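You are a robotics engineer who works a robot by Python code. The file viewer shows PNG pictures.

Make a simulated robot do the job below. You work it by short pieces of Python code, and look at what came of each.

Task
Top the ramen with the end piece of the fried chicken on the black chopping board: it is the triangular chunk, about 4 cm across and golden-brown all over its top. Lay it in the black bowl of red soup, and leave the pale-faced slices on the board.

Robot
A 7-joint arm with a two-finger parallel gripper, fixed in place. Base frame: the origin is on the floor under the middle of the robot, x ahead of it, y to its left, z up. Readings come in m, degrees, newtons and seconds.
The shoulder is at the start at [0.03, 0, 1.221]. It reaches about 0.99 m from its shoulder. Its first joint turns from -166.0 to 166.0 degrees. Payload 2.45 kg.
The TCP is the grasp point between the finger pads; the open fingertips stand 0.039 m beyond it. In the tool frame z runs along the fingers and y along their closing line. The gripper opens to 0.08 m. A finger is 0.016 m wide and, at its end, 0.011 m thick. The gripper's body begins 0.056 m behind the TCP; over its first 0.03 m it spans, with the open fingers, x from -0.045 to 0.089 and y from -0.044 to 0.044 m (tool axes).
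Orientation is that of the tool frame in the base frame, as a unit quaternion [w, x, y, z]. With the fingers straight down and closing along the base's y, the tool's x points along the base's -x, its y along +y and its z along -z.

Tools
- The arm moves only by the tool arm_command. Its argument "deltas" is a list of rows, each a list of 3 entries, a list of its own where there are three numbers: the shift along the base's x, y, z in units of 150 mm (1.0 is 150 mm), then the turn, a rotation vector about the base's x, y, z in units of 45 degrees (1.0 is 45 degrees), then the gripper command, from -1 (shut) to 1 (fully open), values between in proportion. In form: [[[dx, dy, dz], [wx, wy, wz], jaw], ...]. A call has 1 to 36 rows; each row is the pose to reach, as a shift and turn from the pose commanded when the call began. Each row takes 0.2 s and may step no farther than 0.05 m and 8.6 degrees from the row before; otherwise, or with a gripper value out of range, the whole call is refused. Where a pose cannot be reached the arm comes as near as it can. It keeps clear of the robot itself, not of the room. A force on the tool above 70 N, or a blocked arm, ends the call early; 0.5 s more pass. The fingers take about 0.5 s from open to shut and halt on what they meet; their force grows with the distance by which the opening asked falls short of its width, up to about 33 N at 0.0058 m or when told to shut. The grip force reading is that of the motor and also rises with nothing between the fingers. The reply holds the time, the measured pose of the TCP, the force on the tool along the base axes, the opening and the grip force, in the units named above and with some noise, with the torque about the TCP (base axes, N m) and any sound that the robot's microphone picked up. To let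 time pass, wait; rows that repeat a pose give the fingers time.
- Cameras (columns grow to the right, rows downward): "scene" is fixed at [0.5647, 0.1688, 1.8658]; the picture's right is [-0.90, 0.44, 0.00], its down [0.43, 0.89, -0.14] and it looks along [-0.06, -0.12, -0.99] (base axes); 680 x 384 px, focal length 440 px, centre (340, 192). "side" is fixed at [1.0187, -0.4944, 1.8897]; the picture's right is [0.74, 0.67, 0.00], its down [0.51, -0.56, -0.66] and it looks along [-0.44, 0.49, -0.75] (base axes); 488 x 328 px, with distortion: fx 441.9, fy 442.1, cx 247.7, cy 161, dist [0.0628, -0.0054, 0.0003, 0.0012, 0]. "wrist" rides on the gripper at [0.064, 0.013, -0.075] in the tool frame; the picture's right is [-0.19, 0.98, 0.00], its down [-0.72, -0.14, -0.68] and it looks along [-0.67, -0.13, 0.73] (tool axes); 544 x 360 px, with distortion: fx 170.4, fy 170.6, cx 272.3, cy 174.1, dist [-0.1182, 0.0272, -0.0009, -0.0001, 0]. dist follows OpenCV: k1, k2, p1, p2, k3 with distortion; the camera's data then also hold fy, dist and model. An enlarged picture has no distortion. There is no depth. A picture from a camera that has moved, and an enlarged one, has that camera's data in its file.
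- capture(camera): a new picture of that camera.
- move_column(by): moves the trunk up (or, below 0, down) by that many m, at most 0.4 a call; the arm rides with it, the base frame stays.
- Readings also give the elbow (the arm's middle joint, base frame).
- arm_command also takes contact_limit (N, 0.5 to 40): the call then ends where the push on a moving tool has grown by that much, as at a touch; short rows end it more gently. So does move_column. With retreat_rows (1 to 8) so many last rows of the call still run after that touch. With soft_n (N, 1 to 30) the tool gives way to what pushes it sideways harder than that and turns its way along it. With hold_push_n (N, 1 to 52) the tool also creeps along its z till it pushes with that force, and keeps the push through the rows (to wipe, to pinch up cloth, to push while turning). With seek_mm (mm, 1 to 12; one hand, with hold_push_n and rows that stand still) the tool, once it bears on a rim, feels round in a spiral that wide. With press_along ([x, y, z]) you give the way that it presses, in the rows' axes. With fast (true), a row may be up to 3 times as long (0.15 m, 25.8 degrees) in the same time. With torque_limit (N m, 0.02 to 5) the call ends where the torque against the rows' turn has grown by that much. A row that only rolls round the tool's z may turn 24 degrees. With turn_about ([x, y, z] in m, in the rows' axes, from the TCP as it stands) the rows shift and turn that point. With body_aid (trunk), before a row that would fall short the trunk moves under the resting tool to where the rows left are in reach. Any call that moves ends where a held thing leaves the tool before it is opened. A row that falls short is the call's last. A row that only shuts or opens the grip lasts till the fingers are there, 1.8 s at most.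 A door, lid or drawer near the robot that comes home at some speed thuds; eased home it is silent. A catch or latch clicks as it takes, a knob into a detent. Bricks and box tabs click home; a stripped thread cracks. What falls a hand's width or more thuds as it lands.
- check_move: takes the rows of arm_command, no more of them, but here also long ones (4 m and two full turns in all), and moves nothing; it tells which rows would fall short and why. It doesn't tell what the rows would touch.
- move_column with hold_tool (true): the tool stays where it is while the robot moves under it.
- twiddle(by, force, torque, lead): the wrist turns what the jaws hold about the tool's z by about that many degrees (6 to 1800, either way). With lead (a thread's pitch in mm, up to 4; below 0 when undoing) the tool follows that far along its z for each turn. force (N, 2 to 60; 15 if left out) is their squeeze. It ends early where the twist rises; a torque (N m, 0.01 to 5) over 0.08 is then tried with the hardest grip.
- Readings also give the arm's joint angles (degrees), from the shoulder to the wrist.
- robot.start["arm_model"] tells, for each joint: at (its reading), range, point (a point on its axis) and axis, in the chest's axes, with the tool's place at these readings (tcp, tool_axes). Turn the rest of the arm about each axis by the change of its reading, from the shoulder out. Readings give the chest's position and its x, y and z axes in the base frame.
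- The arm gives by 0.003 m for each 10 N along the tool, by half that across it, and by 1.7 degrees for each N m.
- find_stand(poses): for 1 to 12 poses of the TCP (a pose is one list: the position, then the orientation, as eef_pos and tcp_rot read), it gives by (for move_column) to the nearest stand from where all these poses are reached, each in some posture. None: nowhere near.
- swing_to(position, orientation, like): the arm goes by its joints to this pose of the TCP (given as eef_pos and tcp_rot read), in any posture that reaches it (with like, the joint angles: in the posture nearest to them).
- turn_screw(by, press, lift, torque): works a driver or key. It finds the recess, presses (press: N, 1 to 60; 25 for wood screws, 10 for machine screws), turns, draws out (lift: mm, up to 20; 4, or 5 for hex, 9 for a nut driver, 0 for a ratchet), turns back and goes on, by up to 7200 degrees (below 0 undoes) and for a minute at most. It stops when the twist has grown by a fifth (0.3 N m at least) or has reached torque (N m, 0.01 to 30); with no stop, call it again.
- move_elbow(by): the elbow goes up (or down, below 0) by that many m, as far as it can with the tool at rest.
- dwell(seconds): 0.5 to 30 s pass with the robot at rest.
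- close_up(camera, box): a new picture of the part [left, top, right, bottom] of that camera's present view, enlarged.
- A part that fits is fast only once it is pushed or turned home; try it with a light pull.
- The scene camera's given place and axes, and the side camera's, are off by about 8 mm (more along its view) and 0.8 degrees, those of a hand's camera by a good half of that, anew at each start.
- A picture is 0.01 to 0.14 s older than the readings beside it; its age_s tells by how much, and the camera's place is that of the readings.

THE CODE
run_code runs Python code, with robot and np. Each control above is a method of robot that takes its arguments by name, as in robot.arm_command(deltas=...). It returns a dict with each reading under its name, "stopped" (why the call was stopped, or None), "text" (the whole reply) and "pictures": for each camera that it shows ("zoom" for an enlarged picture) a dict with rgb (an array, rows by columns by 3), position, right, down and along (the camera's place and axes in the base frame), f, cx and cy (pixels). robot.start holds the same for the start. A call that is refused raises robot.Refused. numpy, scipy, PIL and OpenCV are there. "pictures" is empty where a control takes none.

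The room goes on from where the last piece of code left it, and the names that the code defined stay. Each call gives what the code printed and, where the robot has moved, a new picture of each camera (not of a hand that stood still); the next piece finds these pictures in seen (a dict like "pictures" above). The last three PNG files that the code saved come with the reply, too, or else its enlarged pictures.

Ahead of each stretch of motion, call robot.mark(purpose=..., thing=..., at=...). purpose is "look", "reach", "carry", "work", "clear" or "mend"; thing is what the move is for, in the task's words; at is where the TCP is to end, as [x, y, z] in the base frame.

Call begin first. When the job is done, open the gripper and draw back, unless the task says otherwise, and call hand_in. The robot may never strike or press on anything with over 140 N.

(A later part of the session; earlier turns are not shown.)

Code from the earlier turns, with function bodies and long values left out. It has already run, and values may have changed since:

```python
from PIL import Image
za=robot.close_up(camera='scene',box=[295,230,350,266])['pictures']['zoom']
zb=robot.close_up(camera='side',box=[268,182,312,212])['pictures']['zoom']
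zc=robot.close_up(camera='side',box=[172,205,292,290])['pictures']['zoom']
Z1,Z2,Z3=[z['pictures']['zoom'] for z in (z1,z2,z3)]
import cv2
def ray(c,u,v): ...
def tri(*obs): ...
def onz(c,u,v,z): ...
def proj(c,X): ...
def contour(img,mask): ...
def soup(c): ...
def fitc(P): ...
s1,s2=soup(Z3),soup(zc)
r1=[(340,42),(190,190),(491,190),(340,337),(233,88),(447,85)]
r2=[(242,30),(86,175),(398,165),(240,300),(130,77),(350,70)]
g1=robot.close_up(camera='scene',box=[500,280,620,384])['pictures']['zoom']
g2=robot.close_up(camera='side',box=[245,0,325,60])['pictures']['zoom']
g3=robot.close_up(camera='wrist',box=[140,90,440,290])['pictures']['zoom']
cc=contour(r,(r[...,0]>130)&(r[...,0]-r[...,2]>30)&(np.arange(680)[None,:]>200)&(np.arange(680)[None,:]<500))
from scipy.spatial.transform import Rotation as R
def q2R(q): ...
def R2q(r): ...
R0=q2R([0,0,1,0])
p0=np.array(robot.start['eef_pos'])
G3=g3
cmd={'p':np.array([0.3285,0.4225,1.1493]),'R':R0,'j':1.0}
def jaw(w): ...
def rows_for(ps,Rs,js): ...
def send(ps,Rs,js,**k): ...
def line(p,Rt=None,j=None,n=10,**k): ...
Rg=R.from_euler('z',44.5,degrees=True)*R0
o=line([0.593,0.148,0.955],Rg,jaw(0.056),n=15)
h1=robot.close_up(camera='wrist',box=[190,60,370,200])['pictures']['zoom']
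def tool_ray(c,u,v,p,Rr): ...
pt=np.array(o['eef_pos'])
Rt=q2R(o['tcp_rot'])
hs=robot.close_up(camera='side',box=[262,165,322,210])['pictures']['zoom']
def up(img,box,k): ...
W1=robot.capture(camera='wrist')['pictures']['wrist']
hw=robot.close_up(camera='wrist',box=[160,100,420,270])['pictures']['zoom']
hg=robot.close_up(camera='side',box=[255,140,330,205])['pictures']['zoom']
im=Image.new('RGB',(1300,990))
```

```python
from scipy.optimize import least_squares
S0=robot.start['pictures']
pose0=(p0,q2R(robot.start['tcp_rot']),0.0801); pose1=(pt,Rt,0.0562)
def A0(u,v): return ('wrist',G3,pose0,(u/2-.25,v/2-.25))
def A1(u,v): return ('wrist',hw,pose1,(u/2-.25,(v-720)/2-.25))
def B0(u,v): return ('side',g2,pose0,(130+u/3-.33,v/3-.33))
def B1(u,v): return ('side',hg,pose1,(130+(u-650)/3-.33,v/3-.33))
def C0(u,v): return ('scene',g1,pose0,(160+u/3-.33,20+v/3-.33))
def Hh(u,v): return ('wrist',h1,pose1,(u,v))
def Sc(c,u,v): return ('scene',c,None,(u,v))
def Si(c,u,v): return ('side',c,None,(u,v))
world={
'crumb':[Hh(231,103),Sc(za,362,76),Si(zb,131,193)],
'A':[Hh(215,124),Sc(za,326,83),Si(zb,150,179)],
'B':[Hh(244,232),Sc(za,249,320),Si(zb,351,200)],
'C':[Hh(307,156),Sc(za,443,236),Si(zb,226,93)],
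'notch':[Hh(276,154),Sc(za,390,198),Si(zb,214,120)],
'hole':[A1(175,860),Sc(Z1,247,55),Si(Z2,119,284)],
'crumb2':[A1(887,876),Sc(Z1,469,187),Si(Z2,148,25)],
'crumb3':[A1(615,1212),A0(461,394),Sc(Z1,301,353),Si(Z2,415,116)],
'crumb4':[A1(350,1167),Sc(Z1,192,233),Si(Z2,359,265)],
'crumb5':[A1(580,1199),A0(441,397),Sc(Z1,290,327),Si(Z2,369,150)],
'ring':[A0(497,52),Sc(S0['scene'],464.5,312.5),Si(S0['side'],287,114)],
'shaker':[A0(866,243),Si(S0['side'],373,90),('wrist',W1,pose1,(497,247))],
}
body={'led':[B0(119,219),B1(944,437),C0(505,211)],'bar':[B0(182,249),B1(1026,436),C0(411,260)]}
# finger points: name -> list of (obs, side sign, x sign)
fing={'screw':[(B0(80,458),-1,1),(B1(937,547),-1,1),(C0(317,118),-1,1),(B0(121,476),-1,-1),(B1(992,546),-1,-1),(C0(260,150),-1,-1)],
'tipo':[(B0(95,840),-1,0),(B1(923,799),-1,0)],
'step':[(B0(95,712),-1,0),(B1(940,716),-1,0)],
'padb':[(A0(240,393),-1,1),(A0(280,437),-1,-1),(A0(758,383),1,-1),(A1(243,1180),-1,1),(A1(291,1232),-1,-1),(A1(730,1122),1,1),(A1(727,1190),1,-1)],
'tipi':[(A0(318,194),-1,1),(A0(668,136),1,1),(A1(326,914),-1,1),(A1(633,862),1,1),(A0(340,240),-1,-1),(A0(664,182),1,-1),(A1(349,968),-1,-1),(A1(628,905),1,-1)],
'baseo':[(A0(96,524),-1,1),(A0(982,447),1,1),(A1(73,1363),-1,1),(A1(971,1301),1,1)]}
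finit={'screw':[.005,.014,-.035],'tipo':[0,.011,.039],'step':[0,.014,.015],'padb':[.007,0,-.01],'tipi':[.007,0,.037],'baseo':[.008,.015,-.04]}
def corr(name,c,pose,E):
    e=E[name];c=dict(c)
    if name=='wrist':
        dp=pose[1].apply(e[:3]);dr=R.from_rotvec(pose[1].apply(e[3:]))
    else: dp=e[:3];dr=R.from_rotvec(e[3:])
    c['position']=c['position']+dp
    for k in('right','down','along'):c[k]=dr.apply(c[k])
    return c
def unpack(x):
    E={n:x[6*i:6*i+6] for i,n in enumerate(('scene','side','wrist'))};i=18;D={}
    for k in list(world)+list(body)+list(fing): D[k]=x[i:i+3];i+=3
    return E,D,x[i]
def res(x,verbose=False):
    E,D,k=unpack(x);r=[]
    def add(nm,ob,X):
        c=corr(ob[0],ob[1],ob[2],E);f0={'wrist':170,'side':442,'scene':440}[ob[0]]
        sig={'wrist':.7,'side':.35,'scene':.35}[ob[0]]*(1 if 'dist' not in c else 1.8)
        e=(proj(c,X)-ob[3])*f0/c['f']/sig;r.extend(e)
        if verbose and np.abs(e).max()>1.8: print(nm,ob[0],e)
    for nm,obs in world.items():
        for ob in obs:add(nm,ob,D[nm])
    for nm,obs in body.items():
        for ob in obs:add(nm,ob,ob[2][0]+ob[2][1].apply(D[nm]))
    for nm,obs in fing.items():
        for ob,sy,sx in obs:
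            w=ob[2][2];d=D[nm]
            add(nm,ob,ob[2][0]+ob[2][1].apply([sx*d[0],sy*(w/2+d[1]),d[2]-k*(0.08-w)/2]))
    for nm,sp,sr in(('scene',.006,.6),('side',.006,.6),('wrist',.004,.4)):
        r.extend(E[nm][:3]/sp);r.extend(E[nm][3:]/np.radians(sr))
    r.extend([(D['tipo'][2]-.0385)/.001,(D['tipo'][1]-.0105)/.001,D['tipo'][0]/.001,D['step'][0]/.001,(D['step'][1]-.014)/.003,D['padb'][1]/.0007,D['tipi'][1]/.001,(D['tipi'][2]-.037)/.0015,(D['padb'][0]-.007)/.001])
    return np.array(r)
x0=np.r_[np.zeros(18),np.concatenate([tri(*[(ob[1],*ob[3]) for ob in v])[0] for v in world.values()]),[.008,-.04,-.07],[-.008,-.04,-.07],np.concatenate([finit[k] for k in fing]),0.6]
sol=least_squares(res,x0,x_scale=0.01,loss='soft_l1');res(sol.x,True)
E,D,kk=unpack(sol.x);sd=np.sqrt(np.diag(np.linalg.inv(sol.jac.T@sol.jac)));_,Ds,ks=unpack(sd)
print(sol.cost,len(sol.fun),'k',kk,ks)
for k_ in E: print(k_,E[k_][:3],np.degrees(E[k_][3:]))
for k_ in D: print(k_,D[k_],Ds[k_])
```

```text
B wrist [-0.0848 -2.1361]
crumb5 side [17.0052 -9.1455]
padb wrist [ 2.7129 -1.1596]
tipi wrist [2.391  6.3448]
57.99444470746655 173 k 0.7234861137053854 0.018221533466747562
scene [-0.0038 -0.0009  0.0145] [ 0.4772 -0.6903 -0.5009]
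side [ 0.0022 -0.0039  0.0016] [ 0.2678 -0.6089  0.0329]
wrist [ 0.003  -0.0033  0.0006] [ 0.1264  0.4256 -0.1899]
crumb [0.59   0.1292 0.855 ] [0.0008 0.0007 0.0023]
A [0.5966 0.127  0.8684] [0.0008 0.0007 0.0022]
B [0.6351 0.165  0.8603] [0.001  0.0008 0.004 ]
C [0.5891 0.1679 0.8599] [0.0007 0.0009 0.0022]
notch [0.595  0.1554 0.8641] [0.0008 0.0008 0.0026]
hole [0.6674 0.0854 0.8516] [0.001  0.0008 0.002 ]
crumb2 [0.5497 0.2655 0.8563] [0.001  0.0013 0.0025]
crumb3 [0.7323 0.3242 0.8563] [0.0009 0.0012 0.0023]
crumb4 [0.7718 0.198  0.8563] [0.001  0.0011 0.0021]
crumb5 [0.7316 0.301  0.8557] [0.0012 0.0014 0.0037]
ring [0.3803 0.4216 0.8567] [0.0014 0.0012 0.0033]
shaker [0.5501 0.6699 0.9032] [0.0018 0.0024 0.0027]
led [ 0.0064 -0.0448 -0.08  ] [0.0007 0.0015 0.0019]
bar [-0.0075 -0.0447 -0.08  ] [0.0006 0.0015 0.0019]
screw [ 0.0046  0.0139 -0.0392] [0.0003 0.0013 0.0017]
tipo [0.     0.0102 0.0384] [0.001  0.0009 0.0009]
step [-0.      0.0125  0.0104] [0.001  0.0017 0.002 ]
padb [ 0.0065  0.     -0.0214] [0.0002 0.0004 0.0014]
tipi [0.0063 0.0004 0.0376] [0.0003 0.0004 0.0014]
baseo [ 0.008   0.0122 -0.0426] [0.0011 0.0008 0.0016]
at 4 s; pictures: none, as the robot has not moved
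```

```python
def tipz(w): return 0.039-0.72*(0.08-w)/2
zaC=corr('scene',za,None,E);zbC=corr('side',zb,None,E)
P=np.array([onz(zaC,*p,0.863) for p in cc])
A=onz(zaC,322,90,0.868);B=onz(zaC,247,300,0.863)
u=(B-A)[:2];u/=np.linalg.norm(u);n=np.array([-u[1],u[0]])
print(A,B,np.degrees(np.arctan2(u[1],u[0])))
st=np.c_[(P-A)[:,:2]@u,(P-A)[:,:2]@n]
print(np.round(st[::14]*1000,1).tolist())
h1C=corr('wrist',h1,pose1,E)
for nm,uv,z in[('cut1',(220,155),.868),('cut2',(228,190),.867),('cut3',(236,220),.864),('Ctop',(306,160),.862),('Cbot',(305,153),.856)]:
    q=onz(h1C,*uv,z);print(nm,(q-A)[:2]@u,(q-A)[:2]@n)
G=A[:2]+0.0205*u+0.0168*n;print('grasp',G)
Z3C=corr('scene',Z3,None,E);zcC=corr('side',zc,None,E)
for nm,a,b,zs in[('soup',s1[::4],s2[::4],np.arange(.876,.90,.004)),('rim',r1,r2,np.arange(.924,.95,.004))]:
    for z in zs: print(nm,round(z,3),fitc(np.array([onz(Z3C,*p,z) for p in a]))[:2],fitc(np.array([onz(zcC,*p,z) for p in b]))[:2])
```

```text
[0.5984 0.1283 0.868 ] [0.6326 0.1612 0.863 ] 43.89278006912164
[[-1.7, -0.7], [1.4, -0.4], [4.5, -0.2], [7.7, -0.2], [11.1, -0.8], [14.4, -1.2], [17.5, -1.0], [20.7, -0.9], [23.7, -0.5], [26.9, -0.5], [30.0, -0.3], [33.3, -0.7], [36.5, -0.8], [39.7, -0.8], [42.8, -0.8], [45.9, -0.6], [48.6, 0.6], [51.4, 1.7], [51.0, 3.4], [48.8, 3.9], [49.7, 5.1], [47.8, 7.2], [46.2, 9.8], [43.5, 11.1], [41.1, 13.2], [39.3, 15.7], [37.0, 17.8], [35.2, 20.4], [33.0, 22.8], [31.2, 25.1], [29.8, 27.8], [26.9, 29.7], [24.8, 32.1], [22.2, 33.7], [20.1, 34.7], [19.5, 32.5], [18.6, 29.4], [17.8, 26.6], [17.7, 23.6], [15.9, 21.1], [12.9, 21.2], [9.8, 21.7], [6.6, 21.8], [4.1, 19.8], [2.2, 17.7], [1.0, 14.6], [-0.1, 11.4], [-0.5, 8.0], [-0.7, 5.4], [-2.0, 2.2]]
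cut1 0.010199645193933278 -0.0008059764257261616
cut2 0.02675820878934335 -0.001152719388432973
cut3 0.04424921401093946 -0.001278924255813079
Ctop 0.02144828584855859 0.03427949708374409
Cbot 0.020927919902238648 0.034473955119806096
grasp [0.6015 0.1546]
soup 0.876 (array([ 0.6279, -0.1111]), np.float64(0.06315906927211447)) (array([ 0.624, -0.106]), np.float64(0.06297022593221986))
soup 0.88 (array([ 0.6276, -0.11  ]), np.float64(0.06290751788114447)) (array([ 0.6256, -0.1075]), np.float64(0.0627221517976422))
soup 0.884 (array([ 0.6274, -0.1089]), np.float64(0.06265596649017297)) (array([ 0.6271, -0.1091]), np.float64(0.062474077663061976))
soup 0.888 (array([ 0.6271, -0.1078]), np.float64(0.06240441509921259)) (array([ 0.6287, -0.1106]), np.float64(0.062226003528482274))
soup 0.892 (array([ 0.6268, -0.1067]), np.float64(0.06215286370824407)) (array([ 0.6303, -0.1122]), np.float64(0.06197792939390299))
soup 0.896 (array([ 0.6266, -0.1056]), np.float64(0.06190131231727284)) (array([ 0.6318, -0.1137]), np.float64(0.06172985525932244))
soup 0.9 (array([ 0.6263, -0.1045]), np.float64(0.061649760926309194)) (array([ 0.6334, -0.1153]), np.float64(0.06148178112474501))
rim 0.924 (array([ 0.6282, -0.1123]), np.float64(0.10004311191996551)) (array([ 0.6211, -0.1029]), np.float64(0.0982853351824536))
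rim 0.928 (array([ 0.6279, -0.1111]), np.float64(0.09962465840190159)) (array([ 0.6227, -0.1046]), np.float64(0.09787892255458439))
rim 0.932 (array([ 0.6276, -0.11  ]), np.float64(0.09920620488383493)) (array([ 0.6244, -0.1062]), np.float64(0.09747250992671873))
rim 0.936 (array([ 0.6273, -0.1088]), np.float64(0.09878775136577615)) (array([ 0.626 , -0.1078]), np.float64(0.09706609729884884))
rim 0.94 (array([ 0.627 , -0.1076]), np.float64(0.098369297847713)) (array([ 0.6277, -0.1095]), np.float64(0.09665968467098142))
rim 0.944 (array([ 0.6268, -0.1064]), np.float64(0.09795084432964625)) (array([ 0.6293, -0.1111]), np.float64(0.09625327204311362))
rim 0.948 (array([ 0.6265, -0.1053]), np.float64(0.09753239081158423)) (array([ 0.631 , -0.1128]), np.float64(0.09584685941524612))
at 4 s; pictures: none, as the robot has not moved
```

```python
robot.mark(purpose='reach',thing='end piece of the fried chicken',at=[0.6015,0.1546,0.883])
o2=line([0.601,0.155,0.899],None,jaw(0.046),n=6)
pose2=(np.array(o2['eef_pos']),q2R(o2['tcp_rot']),o2['width'])
k1=robot.close_up(camera='wrist',box=[215,85,335,185])['pictures']['zoom']
k2=robot.close_up(camera='side',box=[262,170,322,215])['pictures']['zoom']
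def overlay(c,name,pose,fn,ztarget=None):
    cC=corr(name,c,pose,E);im=cv2.resize(c['rgb'].copy(),None,fx=2,fy=2,interpolation=cv2.INTER_CUBIC)
    for k_ in('crumb','A','B','C','notch'):
        cv2.circle(im,tuple(int(a*2) for a in proj(cC,D[k_])),4,(0,255,0),1)
    w=pose[2]
    for sy in(-1,1):
        q=[pose[0]+pose[1].apply([x,sy*(w/2+y),tipz(w)]) for x,y in((-.007,0),(.007,0),(.007,.01),(-.007,.01))]
        cv2.polylines(im,[np.array([proj(cC,a)*2 for a in q]).astype(np.int32)],True,(0,255,255),1)
        cv2.polylines(im,[np.array([proj(cC,[a[0],a[1],0.855])*2 for a in q]).astype(np.int32)],True,(255,0,255),1)
    Image.fromarray(im).save(fn)
overlay(k1,'wrist',pose2,'a.png');overlay(k2,'side',pose2,'b.png')
```

```text
time: 5.8
eef_pos: [0.6004, 0.1541, 0.9]
tcp_rot: [-0.003, -0.378, 0.926, 0.001]
wrist_force: [0.0, 0.2, -0.2]
ft_torque: [-0.02, -0.03, 0.0]
width: 0.046
finger_force: 0.0
joint angles: [-12.7, 57.9, 3.5, 91.0, -5.5, 31.6, -25.1]
elbow: [0.3828, 0.0823, 1.4055]
joints allow a turn about the tool's z of: [250.0, -190.0]
trunk travel left (down, up): [-0.25, 0.29]
chest position: [0.0004, -0.0003, 1.22]
chest axes: [[1.0, -0.0002, -0.0003], [0.0002, 1.0, -0.0001], [0.0003, 0.0001, 1.0]]
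at 6 s; pictures: scene, wrist, side, a.png, b.png
```

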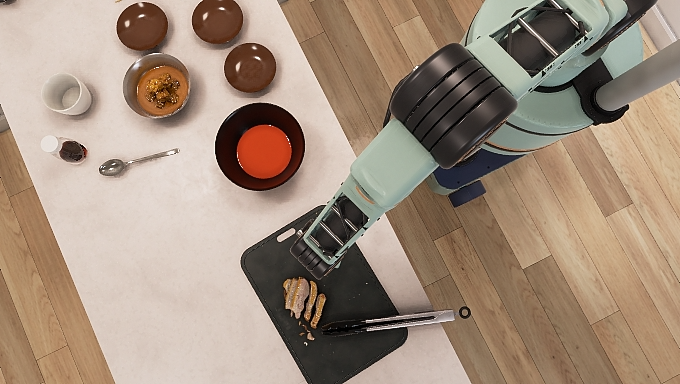

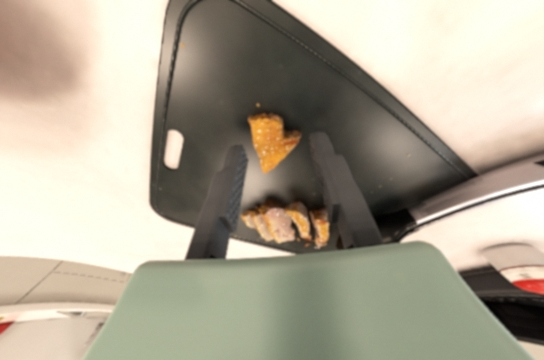

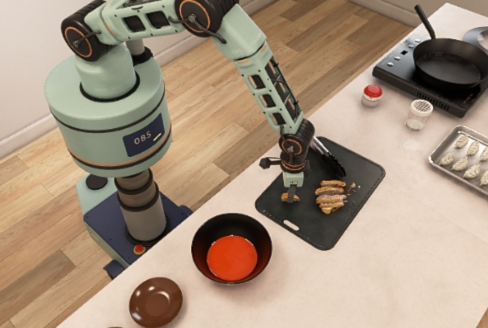

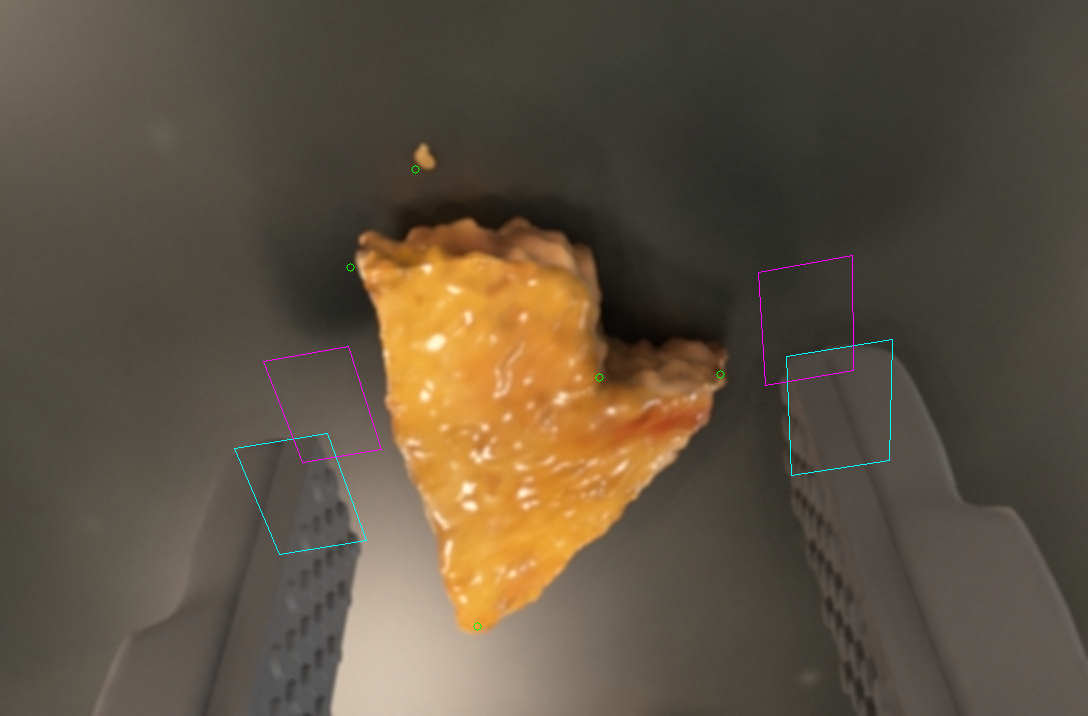

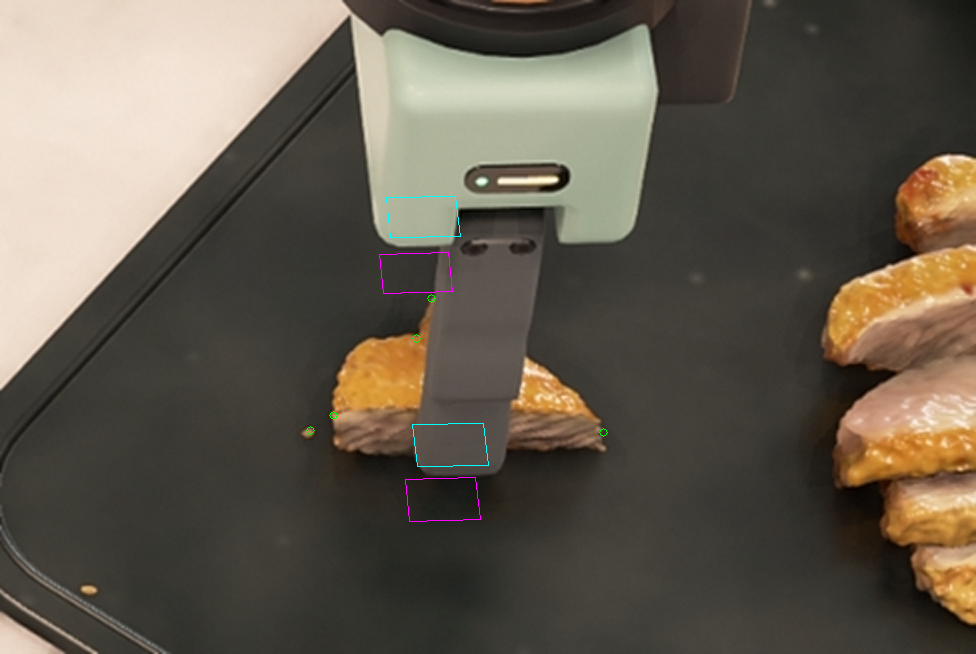

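```python
o3=line([0.6027,0.1563,0.8808],None,None,n=5,contact_limit=3)
pose3=(np.array(o3['eef_pos']),q2R(o3['tcp_rot']),o3['width'])
k3=robot.close_up(camera='wrist',box=[215,95,335,195])['pictures']['zoom']
k4=robot.close_up(camera='side',box=[262,170,322,215])['pictures']['zoom']
overlay(k3,'wrist',pose3,'a.png');overlay(k4,'side',pose3,'b.png')
```

```text
time: 7.2
eef_pos: [0.6024, 0.156, 0.8823]
tcp_rot: [-0.002, -0.378, 0.926, 0.001]
wrist_force: [-0.2, -0.1, 0.5]
ft_torque: [0.01, 0.0, 0.03]
width: 0.046
finger_force: 0.0
joint angles: [-12.9, 60.0, 3.4, 89.8, -5.6, 30.6, -25.0]
elbow: [0.3904, 0.0851, 1.3895]
joints allow a turn about the tool's z of: [250.0, -190.0]
trunk travel left (down, up): [-0.25, 0.29]
chest position: [0.0005, -0.0003, 1.22]
chest axes: [[1.0, -0.0002, -0.0004], [0.0002, 1.0, -0.0001], [0.0004, 0.0001, 1.0]]
at 7 s; pictures: scene, wrist, side, a.png, b.png
```

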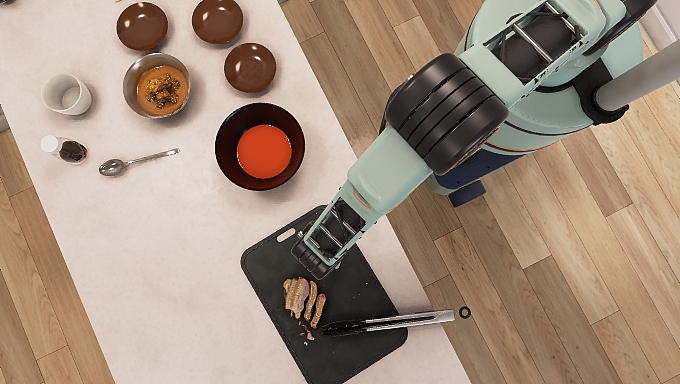

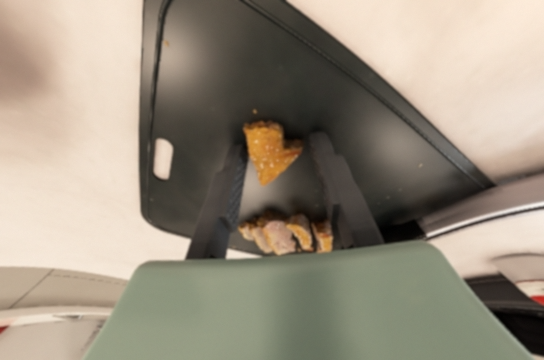

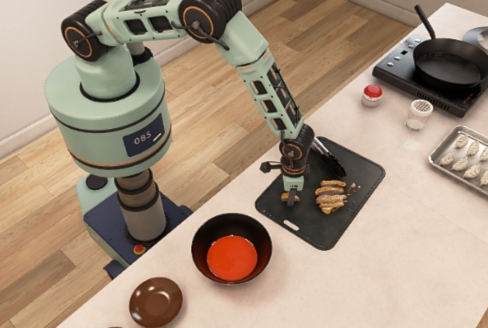

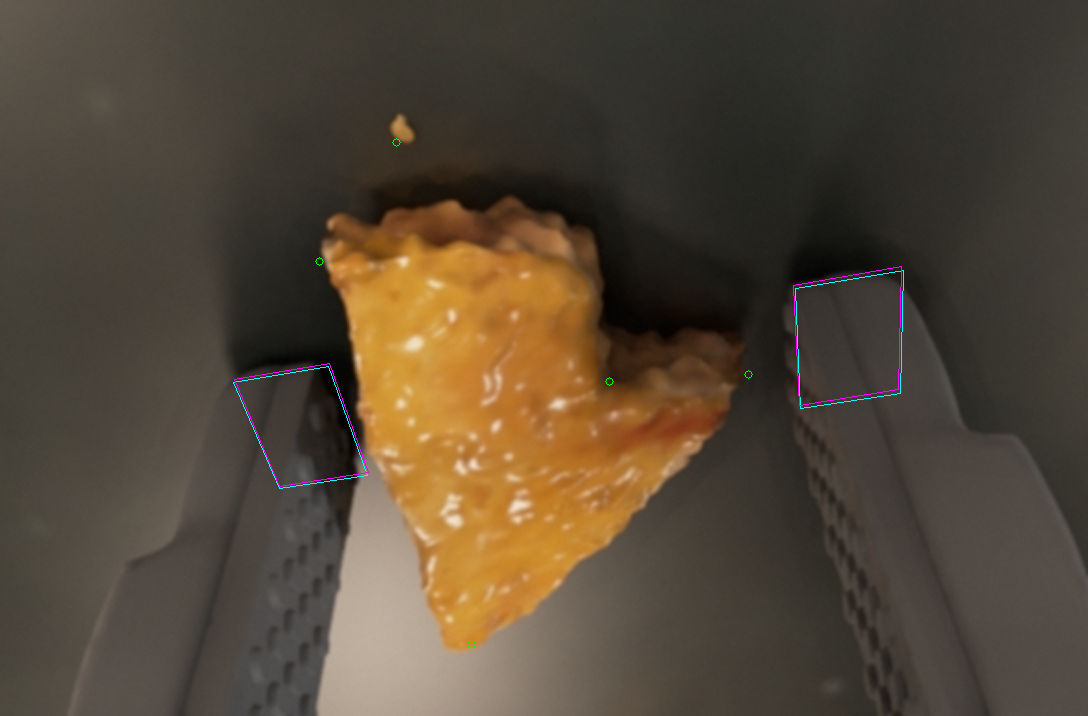

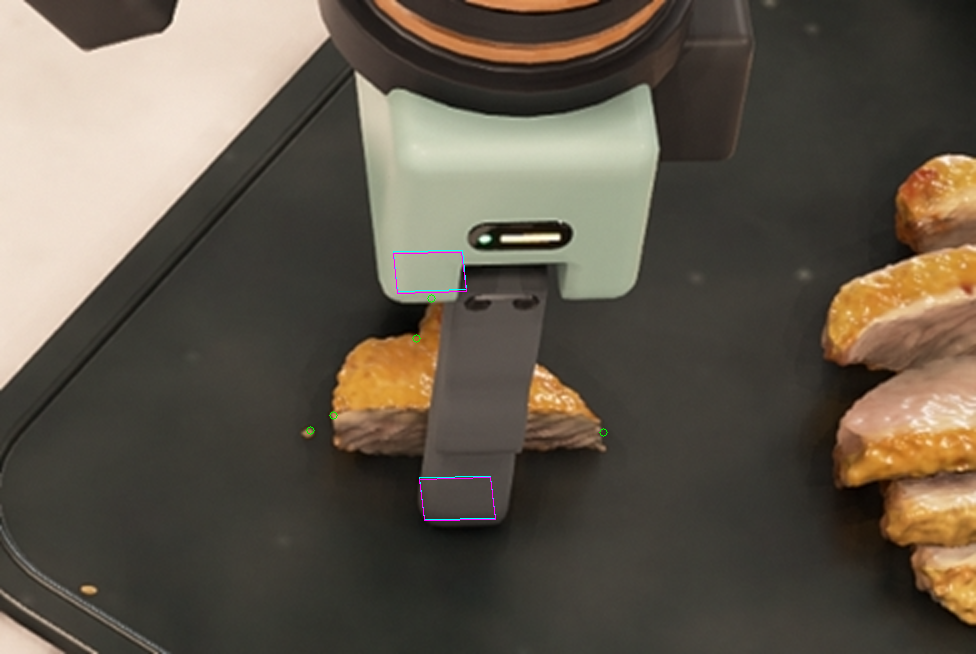

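```python
b=cmd['p'].copy()
ws=[0.040,0.036,0.0315,0.0315,0.0315];dz=[0,0.0008,0.002,0.003,0.003]
o4=send([b-[0,0,d] for d in dz],[Rg]*5,[jaw(w) for w in ws])
k5=robot.close_up(camera='wrist',box=[215,95,335,195])['pictures']['zoom']
k6=robot.close_up(camera='side',box=[262,170,322,215])['pictures']['zoom']
```

```text
time: 9.0
eef_pos: [0.6011, 0.1565, 0.8784]
tcp_rot: [0.0, -0.377, 0.926, -0.003]
wrist_force: [-1.1, -0.3, 0.3]
ft_torque: [0.0, 0.0, -0.02]
width: 0.0321
finger_force: 0.0
joint angles: [-13.3, 60.4, 3.0, 89.8, -5.8, 29.9, -24.6]
elbow: [0.3929, 0.0855, 1.3873]
joints allow a turn about the tool's z of: [250.0, -190.0]
trunk travel left (down, up): [-0.25, 0.29]
chest position: [0.0005, -0.0003, 1.22]
chest axes: [[1.0, -0.0002, -0.0004], [0.0002, 1.0, -0.0001], [0.0004, 0.0001, 1.0]]
at 9 s; pictures: scene, wrist, side, 033_zoom.png, 034_zoom.png
```

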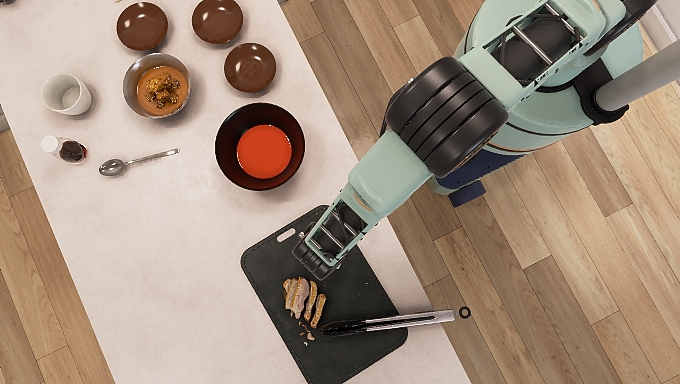

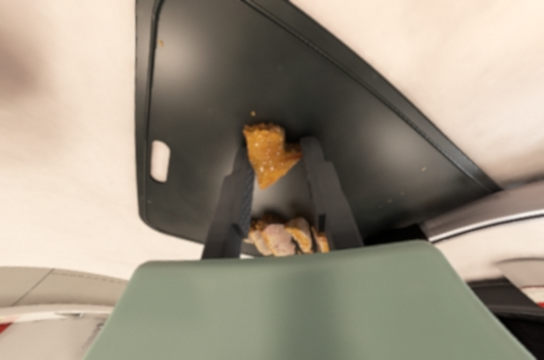

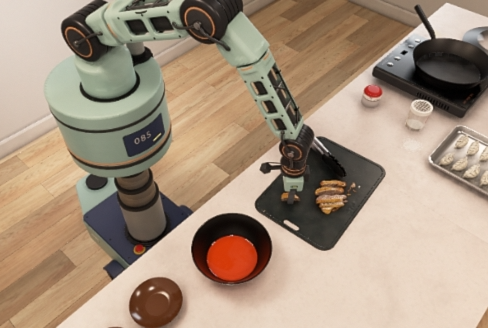

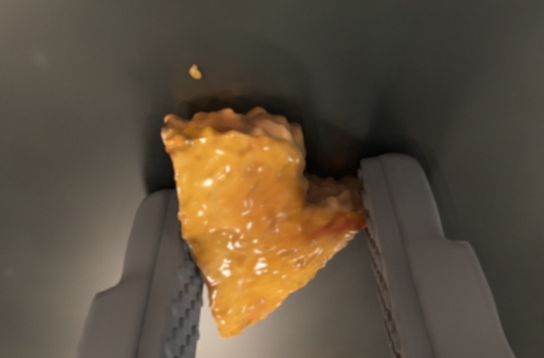

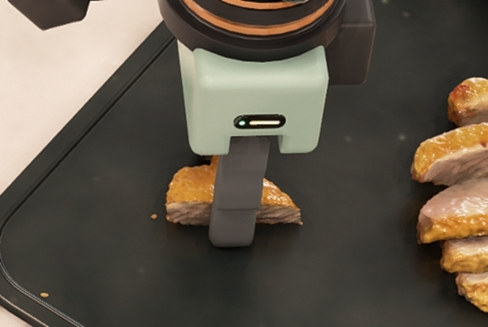

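```python
b=cmd['p'].copy()
o5=send([b-[0,0,.0005]]*2,[Rg]*2,[jaw(0.0283)]*2)
k5=robot.close_up(camera='wrist',box=[215,95,335,195])['pictures']['zoom']
k6=robot.close_up(camera='side',box=[262,170,322,215])['pictures']['zoom']
```

```text
time: 10.2
eef_pos: [0.6021, 0.157, 0.8775]
tcp_rot: [0.0, -0.377, 0.926, -0.002]
wrist_force: [-0.6, -0.8, 0.2]
ft_torque: [0.02, 0.01, -0.01]
width: 0.028
finger_force: 0.4
joint angles: [-13.3, 60.5, 3.0, 89.8, -5.8, 29.8, -24.6]
elbow: [0.3929, 0.0855, 1.3873]
joints allow a turn about the tool's z of: [250.0, -190.0]
trunk travel left (down, up): [-0.25, 0.29]
chest position: [0.0005, -0.0003, 1.22]
chest axes: [[1.0, -0.0002, -0.0004], [0.0002, 1.0, -0.0001], [0.0004, 0.0001, 1.0]]
at 10 s; pictures: scene, wrist, side, 037_zoom.png, 038_zoom.png
```

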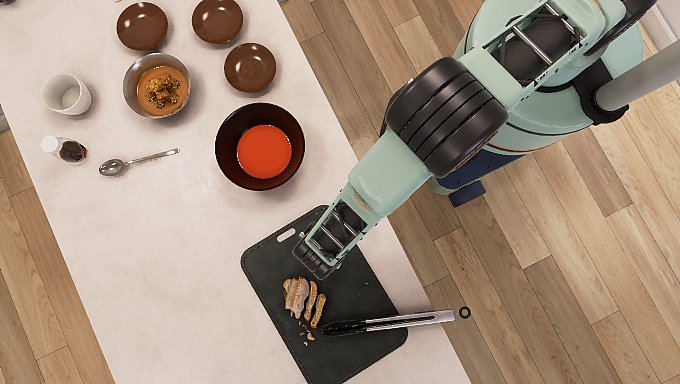

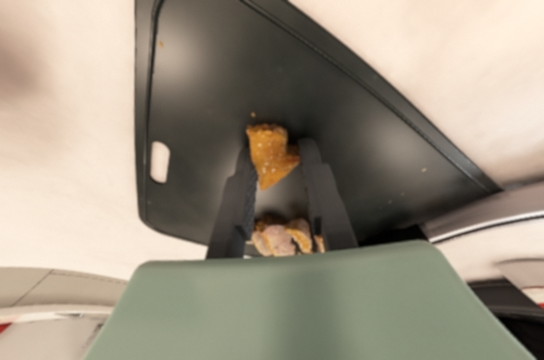

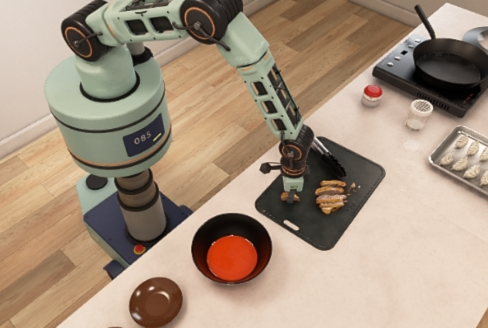

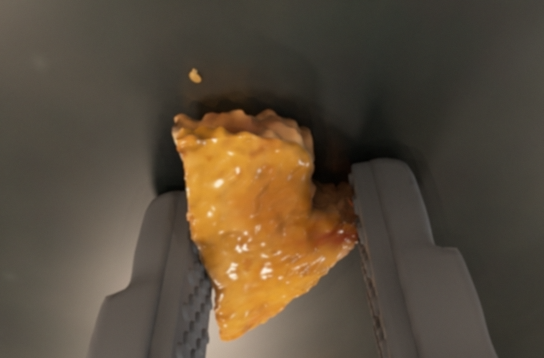

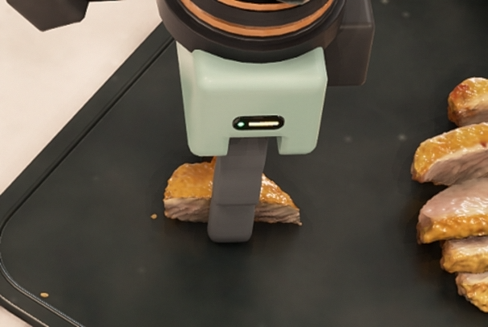

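```python
k7=robot.close_up(camera='wrist',box=[235,112,315,197])['pictures']['zoom']
im=Image.new('RGB',(1400,1100))
im.paste(up(k3['rgb'],(130,70,430,350),2),(0,0));im.paste(up(k5['rgb'],(130,70,430,350),2),(700,0))
im.paste(up(k4['rgb'],(150,130,320,260),4),(0,570));im.paste(up(k6['rgb'],(150,130,320,260),4),(700,570));im.save('a.png')
```

```text
at 10 s; pictures: a.png
```

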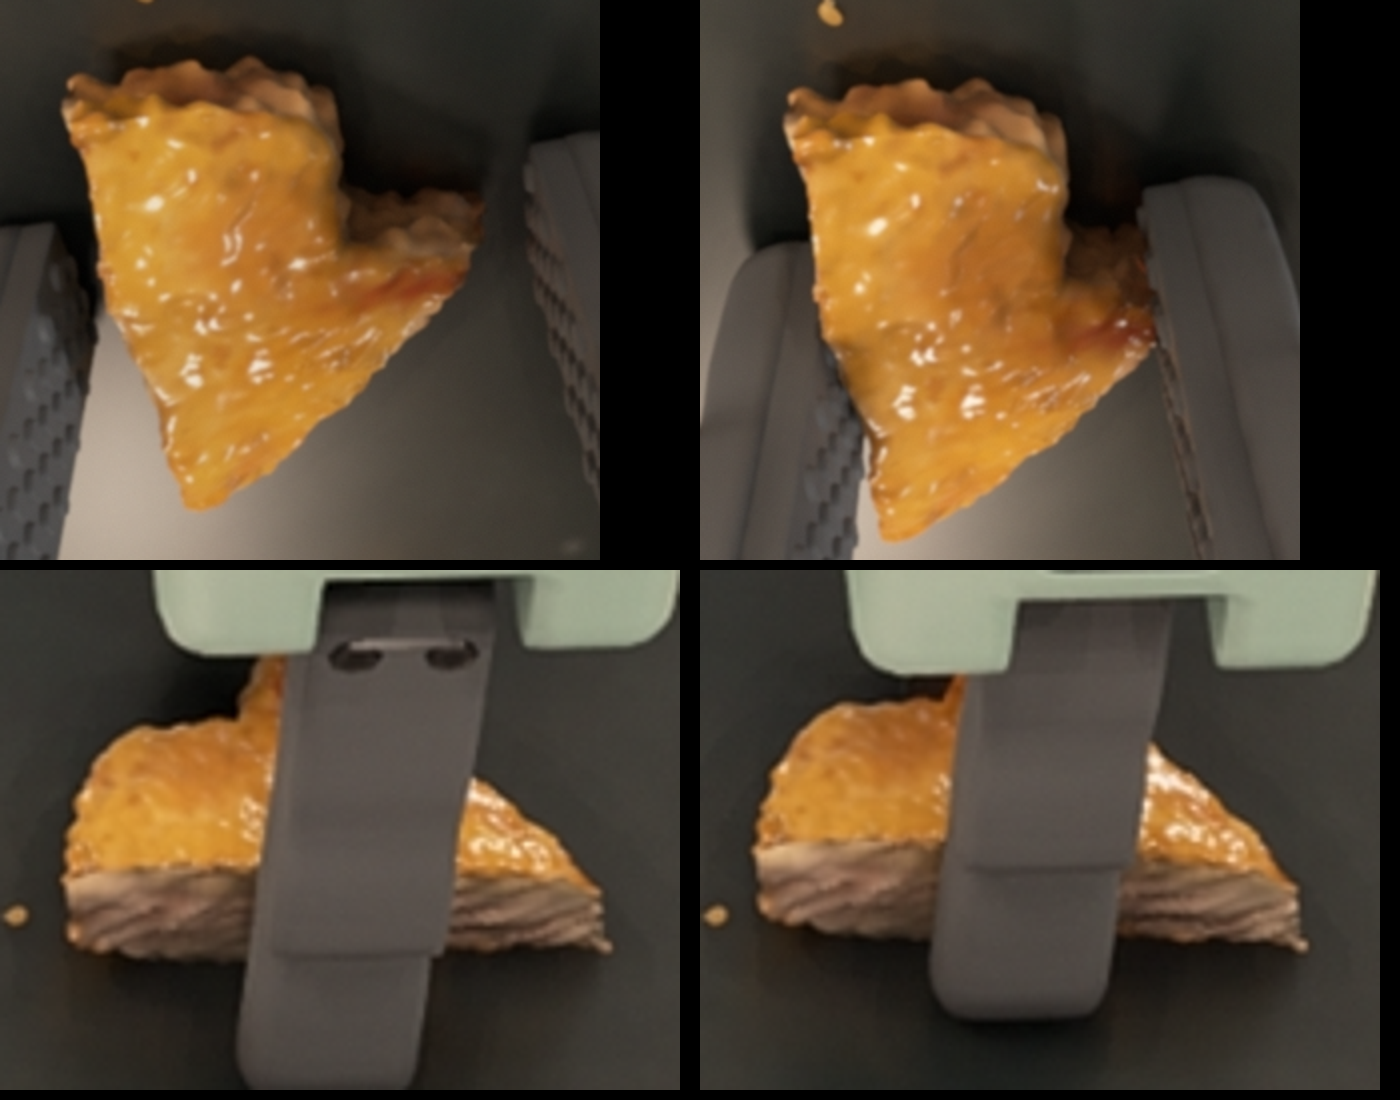

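```python
b=cmd['p'].copy()
o6=send([b-[0,0,.0005]]*2,[Rg]*2,[jaw(0.0245)]*2)
k8=robot.close_up(camera='wrist',box=[215,95,335,195])['pictures']['zoom']
k9=robot.close_up(camera='side',box=[262,170,322,215])['pictures']['zoom']
```

```text
time: 11.5
eef_pos: [0.6017, 0.1567, 0.8756]
tcp_rot: [-0.001, -0.377, 0.926, -0.002]
wrist_force: [0.4, -0.9, 0.3]
ft_torque: [-0.01, -0.01, 0.02]
width: 0.0253
finger_force: 3.2
joint angles: [-13.2, 60.5, 3.0, 89.8, -5.8, 29.9, -24.6]
elbow: [0.3924, 0.0858, 1.386]
joints allow a turn about the tool's z of: [250.0, -190.0]
trunk travel left (down, up): [-0.25, 0.29]
chest position: [0.0004, -0.0003, 1.22]
chest axes: [[1.0, -0.0002, -0.0004], [0.0002, 1.0, -0.0001], [0.0004, 0.0001, 1.0]]
at 12 s; pictures: scene, wrist, side, 042_zoom.png, 043_zoom.png
```

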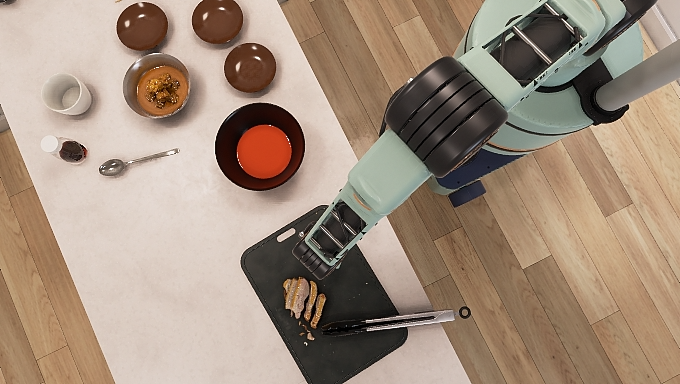

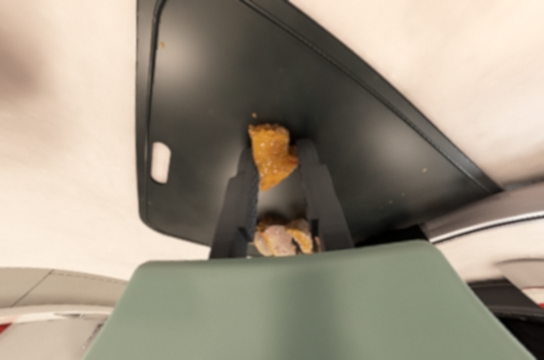

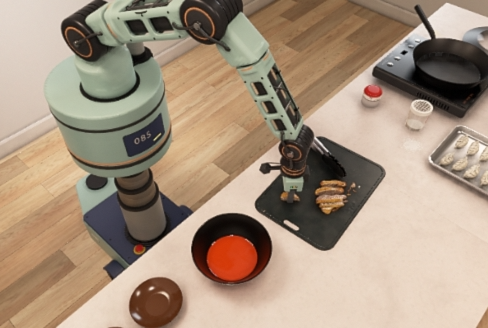

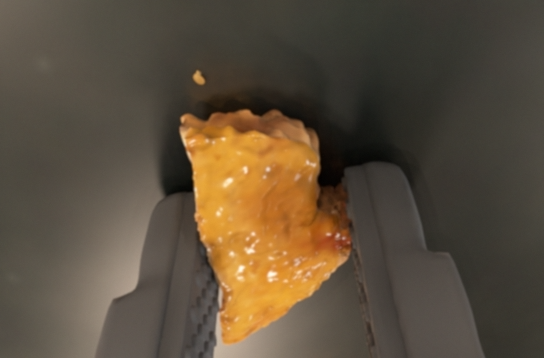

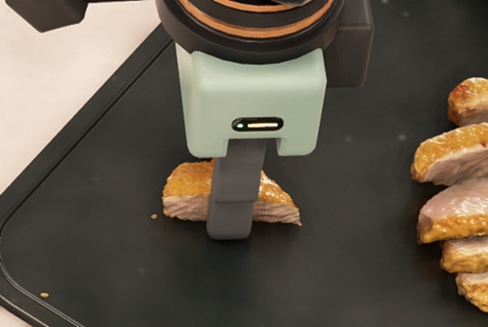

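```python
robot.mark(purpose='carry',thing='end piece of the fried chicken',at=[0.627,-0.109,0.905])
o7=line([0.6027,0.152,0.925],None,None,n=6)
k10=robot.close_up(camera='wrist',box=[215,95,335,195])['pictures']['zoom']
k11=robot.close_up(camera='side',box=[262,160,322,205])['pictures']['zoom']
```

```text
time: 13.1
eef_pos: [0.6007, 0.1521, 0.9245]
tcp_rot: [-0.001, -0.377, 0.926, -0.002]
wrist_force: [-0.6, 0.8, 0.7]
ft_torque: [-0.01, 0.01, 0.0]
width: 0.0246
finger_force: 4.7
joint angles: [-12.6, 55.0, 3.5, 92.2, -5.8, 33.0, -25.0]
elbow: [0.3744, 0.0793, 1.4228]
joints allow a turn about the tool's z of: [250.0, -190.0]
trunk travel left (down, up): [-0.25, 0.29]
chest position: [0.0003, -0.0003, 1.22]
chest axes: [[1.0, -0.0002, -0.0003], [0.0002, 1.0, -0.0001], [0.0003, 0.0001, 1.0]]
at 13 s; pictures: scene, wrist, side, 046_zoom.png, 047_zoom.png
```

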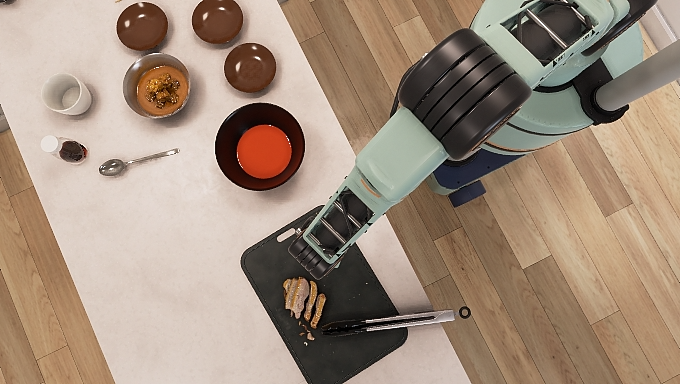

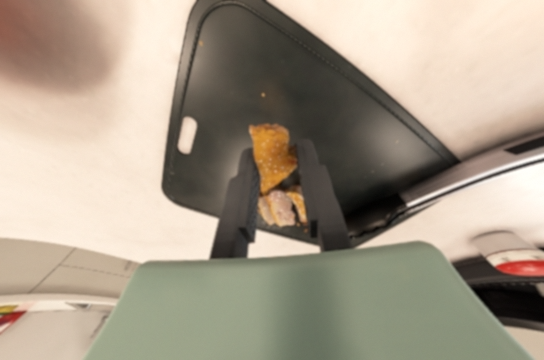

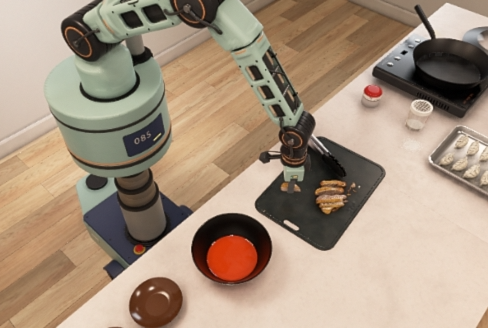

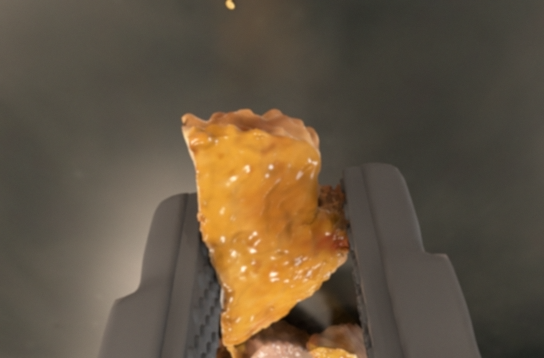

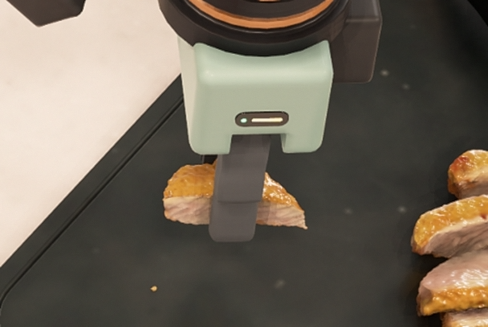

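```python
a0=cmd['p'].copy();a3=np.array([0.628,-0.108,0.945])
a1=np.array([a0[0],a0[1]-0.03,1.02]);a2=np.array([a3[0],a3[1]+0.005,1.05])
N=15;t=np.arange(1,N+1)/N;s=0.35*t+0.65*(3*t**2-2*t**3)
ps=[(1-a)**3*a0+3*a*(1-a)**2*a1+3*a*a*(1-a)*a2+a**3*a3 for a in s]
print(np.array(ps), np.linalg.norm(np.diff(np.array([a0]+ps),axis=0),axis=1).max())
o8=send(ps,[Rg]*N,[cmd['j']]*N)
pose8=(np.array(o8['eef_pos']),q2R(o8['tcp_rot']),o8['width'])
m1=robot.close_up(camera='side',box=[172,185,292,290])['pictures']['zoom']
W8=robot.capture(camera='wrist')['pictures']['wrist']
cC=corr('wrist',W8,pose8,E);im=cv2.resize(W8['rgb'].copy(),None,fx=2,fy=2,interpolation=cv2.INTER_CUBIC)
for rr,z in((0.0626,0.884),(0.098,0.938)):
    for a in np.arange(0,6.28,.15):
        X=np.array([0.627+rr*np.cos(a),-0.109+rr*np.sin(a),z])
        if (X-cC['position'])@cC['along']>0.03: cv2.circle(im,tuple(int(v*2) for v in proj(cC,X)),2,(0,255,255),-1)
Image.fromarray(im).save('a.png');Image.fromarray(m1['rgb']).save('b.png')
```

```text
[[ 0.6028  0.1486  0.9338]
 [ 0.6031  0.1416  0.9461]
 [ 0.604   0.1296  0.9603]
 [ 0.6055  0.1119  0.9751]
 [ 0.6077  0.0884  0.9888]
 [ 0.6105  0.0601  1.0001]
 [ 0.6137  0.0287  1.0078]
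 [ 0.617  -0.0033  1.0111]
 [ 0.6202 -0.0335  1.0096]
 [ 0.623  -0.0597  1.0035]
 [ 0.6252 -0.0802  0.9935]
 [ 0.6267 -0.0945  0.9809]
 [ 0.6276 -0.103   0.9672]
 [ 0.6279 -0.1069  0.9546]
 [ 0.628  -0.108   0.945 ]] 0.03243485676750664
time: 16.6
eef_pos: [0.6261, -0.1085, 0.9454]
tcp_rot: [-0.001, -0.377, 0.926, -0.002]
wrist_force: [0.2, 0.1, -0.2]
ft_torque: [0.0, 0.0, -0.02]
width: 0.0246
finger_force: 4.8
joint angles: [13.8, 54.2, 5.4, 89.5, -7.8, 36.6, -48.8]
elbow: [0.3745, -0.081, 1.4274]
joints allow a turn about the tool's z of: [270.0, -160.0]
trunk travel left (down, up): [-0.25, 0.29]
chest position: [0.0008, -0.0005, 1.22]
chest axes: [[1.0, 0.0001, -0.0004], [-0.0001, 1.0, 0.0], [0.0004, 0.0, 1.0]]
at 17 s; pictures: scene, wrist, side, a.png, b.png
```

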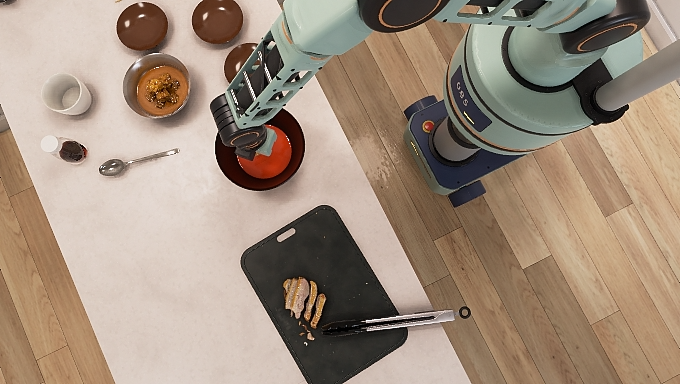

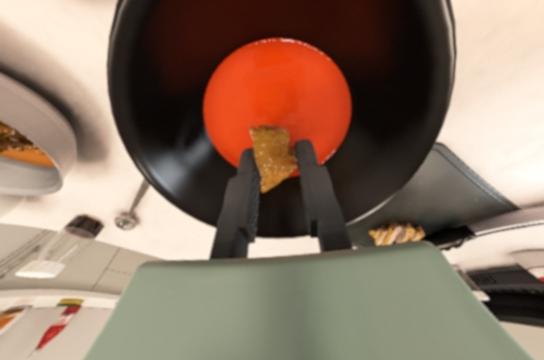

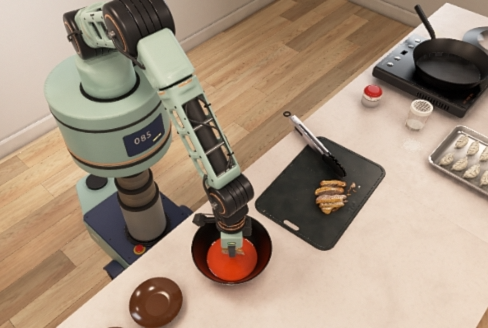

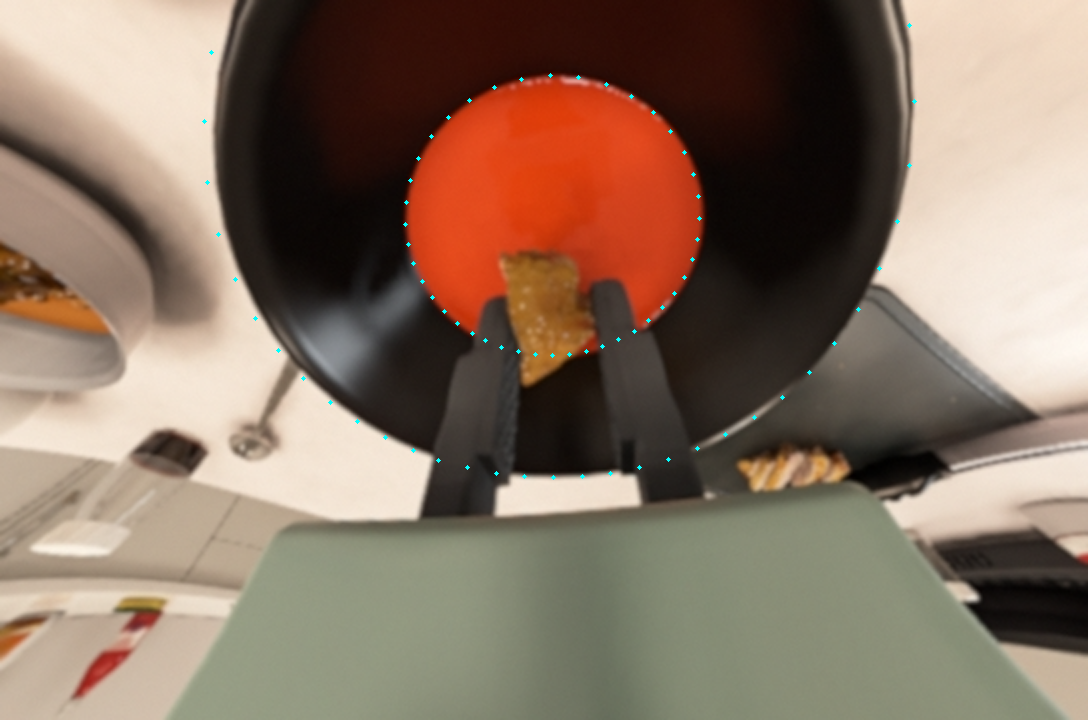

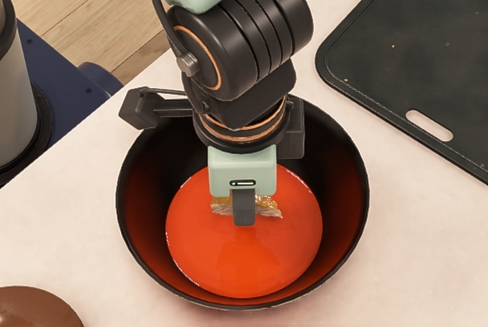

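```python
o9=line([0.6285,-0.108,0.902],None,None,n=7,contact_limit=3)
m2=robot.close_up(camera='wrist',box=[200,80,350,205])['pictures']['zoom']
m3=robot.close_up(camera='side',box=[180,205,285,290])['pictures']['zoom']
```

```text
time: 18.9
eef_pos: [0.6279, -0.1081, 0.9038]
tcp_rot: [-0.001, -0.377, 0.926, -0.002]
wrist_force: [-0.1, -0.6, -0.4]
ft_torque: [0.03, -0.01, 0.01]
width: 0.0246
finger_force: 4.3
joint angles: [13.6, 58.9, 5.0, 87.7, -8.2, 33.7, -48.5]
elbow: [0.3912, -0.0827, 1.3962]
joints allow a turn about the tool's z of: [270.0, -160.0]
trunk travel left (down, up): [-0.25, 0.29]
chest position: [0.0006, -0.0004, 1.22]
chest axes: [[1.0, -0.0003, -0.0004], [0.0003, 1.0, 0.0], [0.0004, 0.0, 1.0]]
at 19 s; pictures: scene, wrist, side, 054_zoom.png, 055_zoom.png
```

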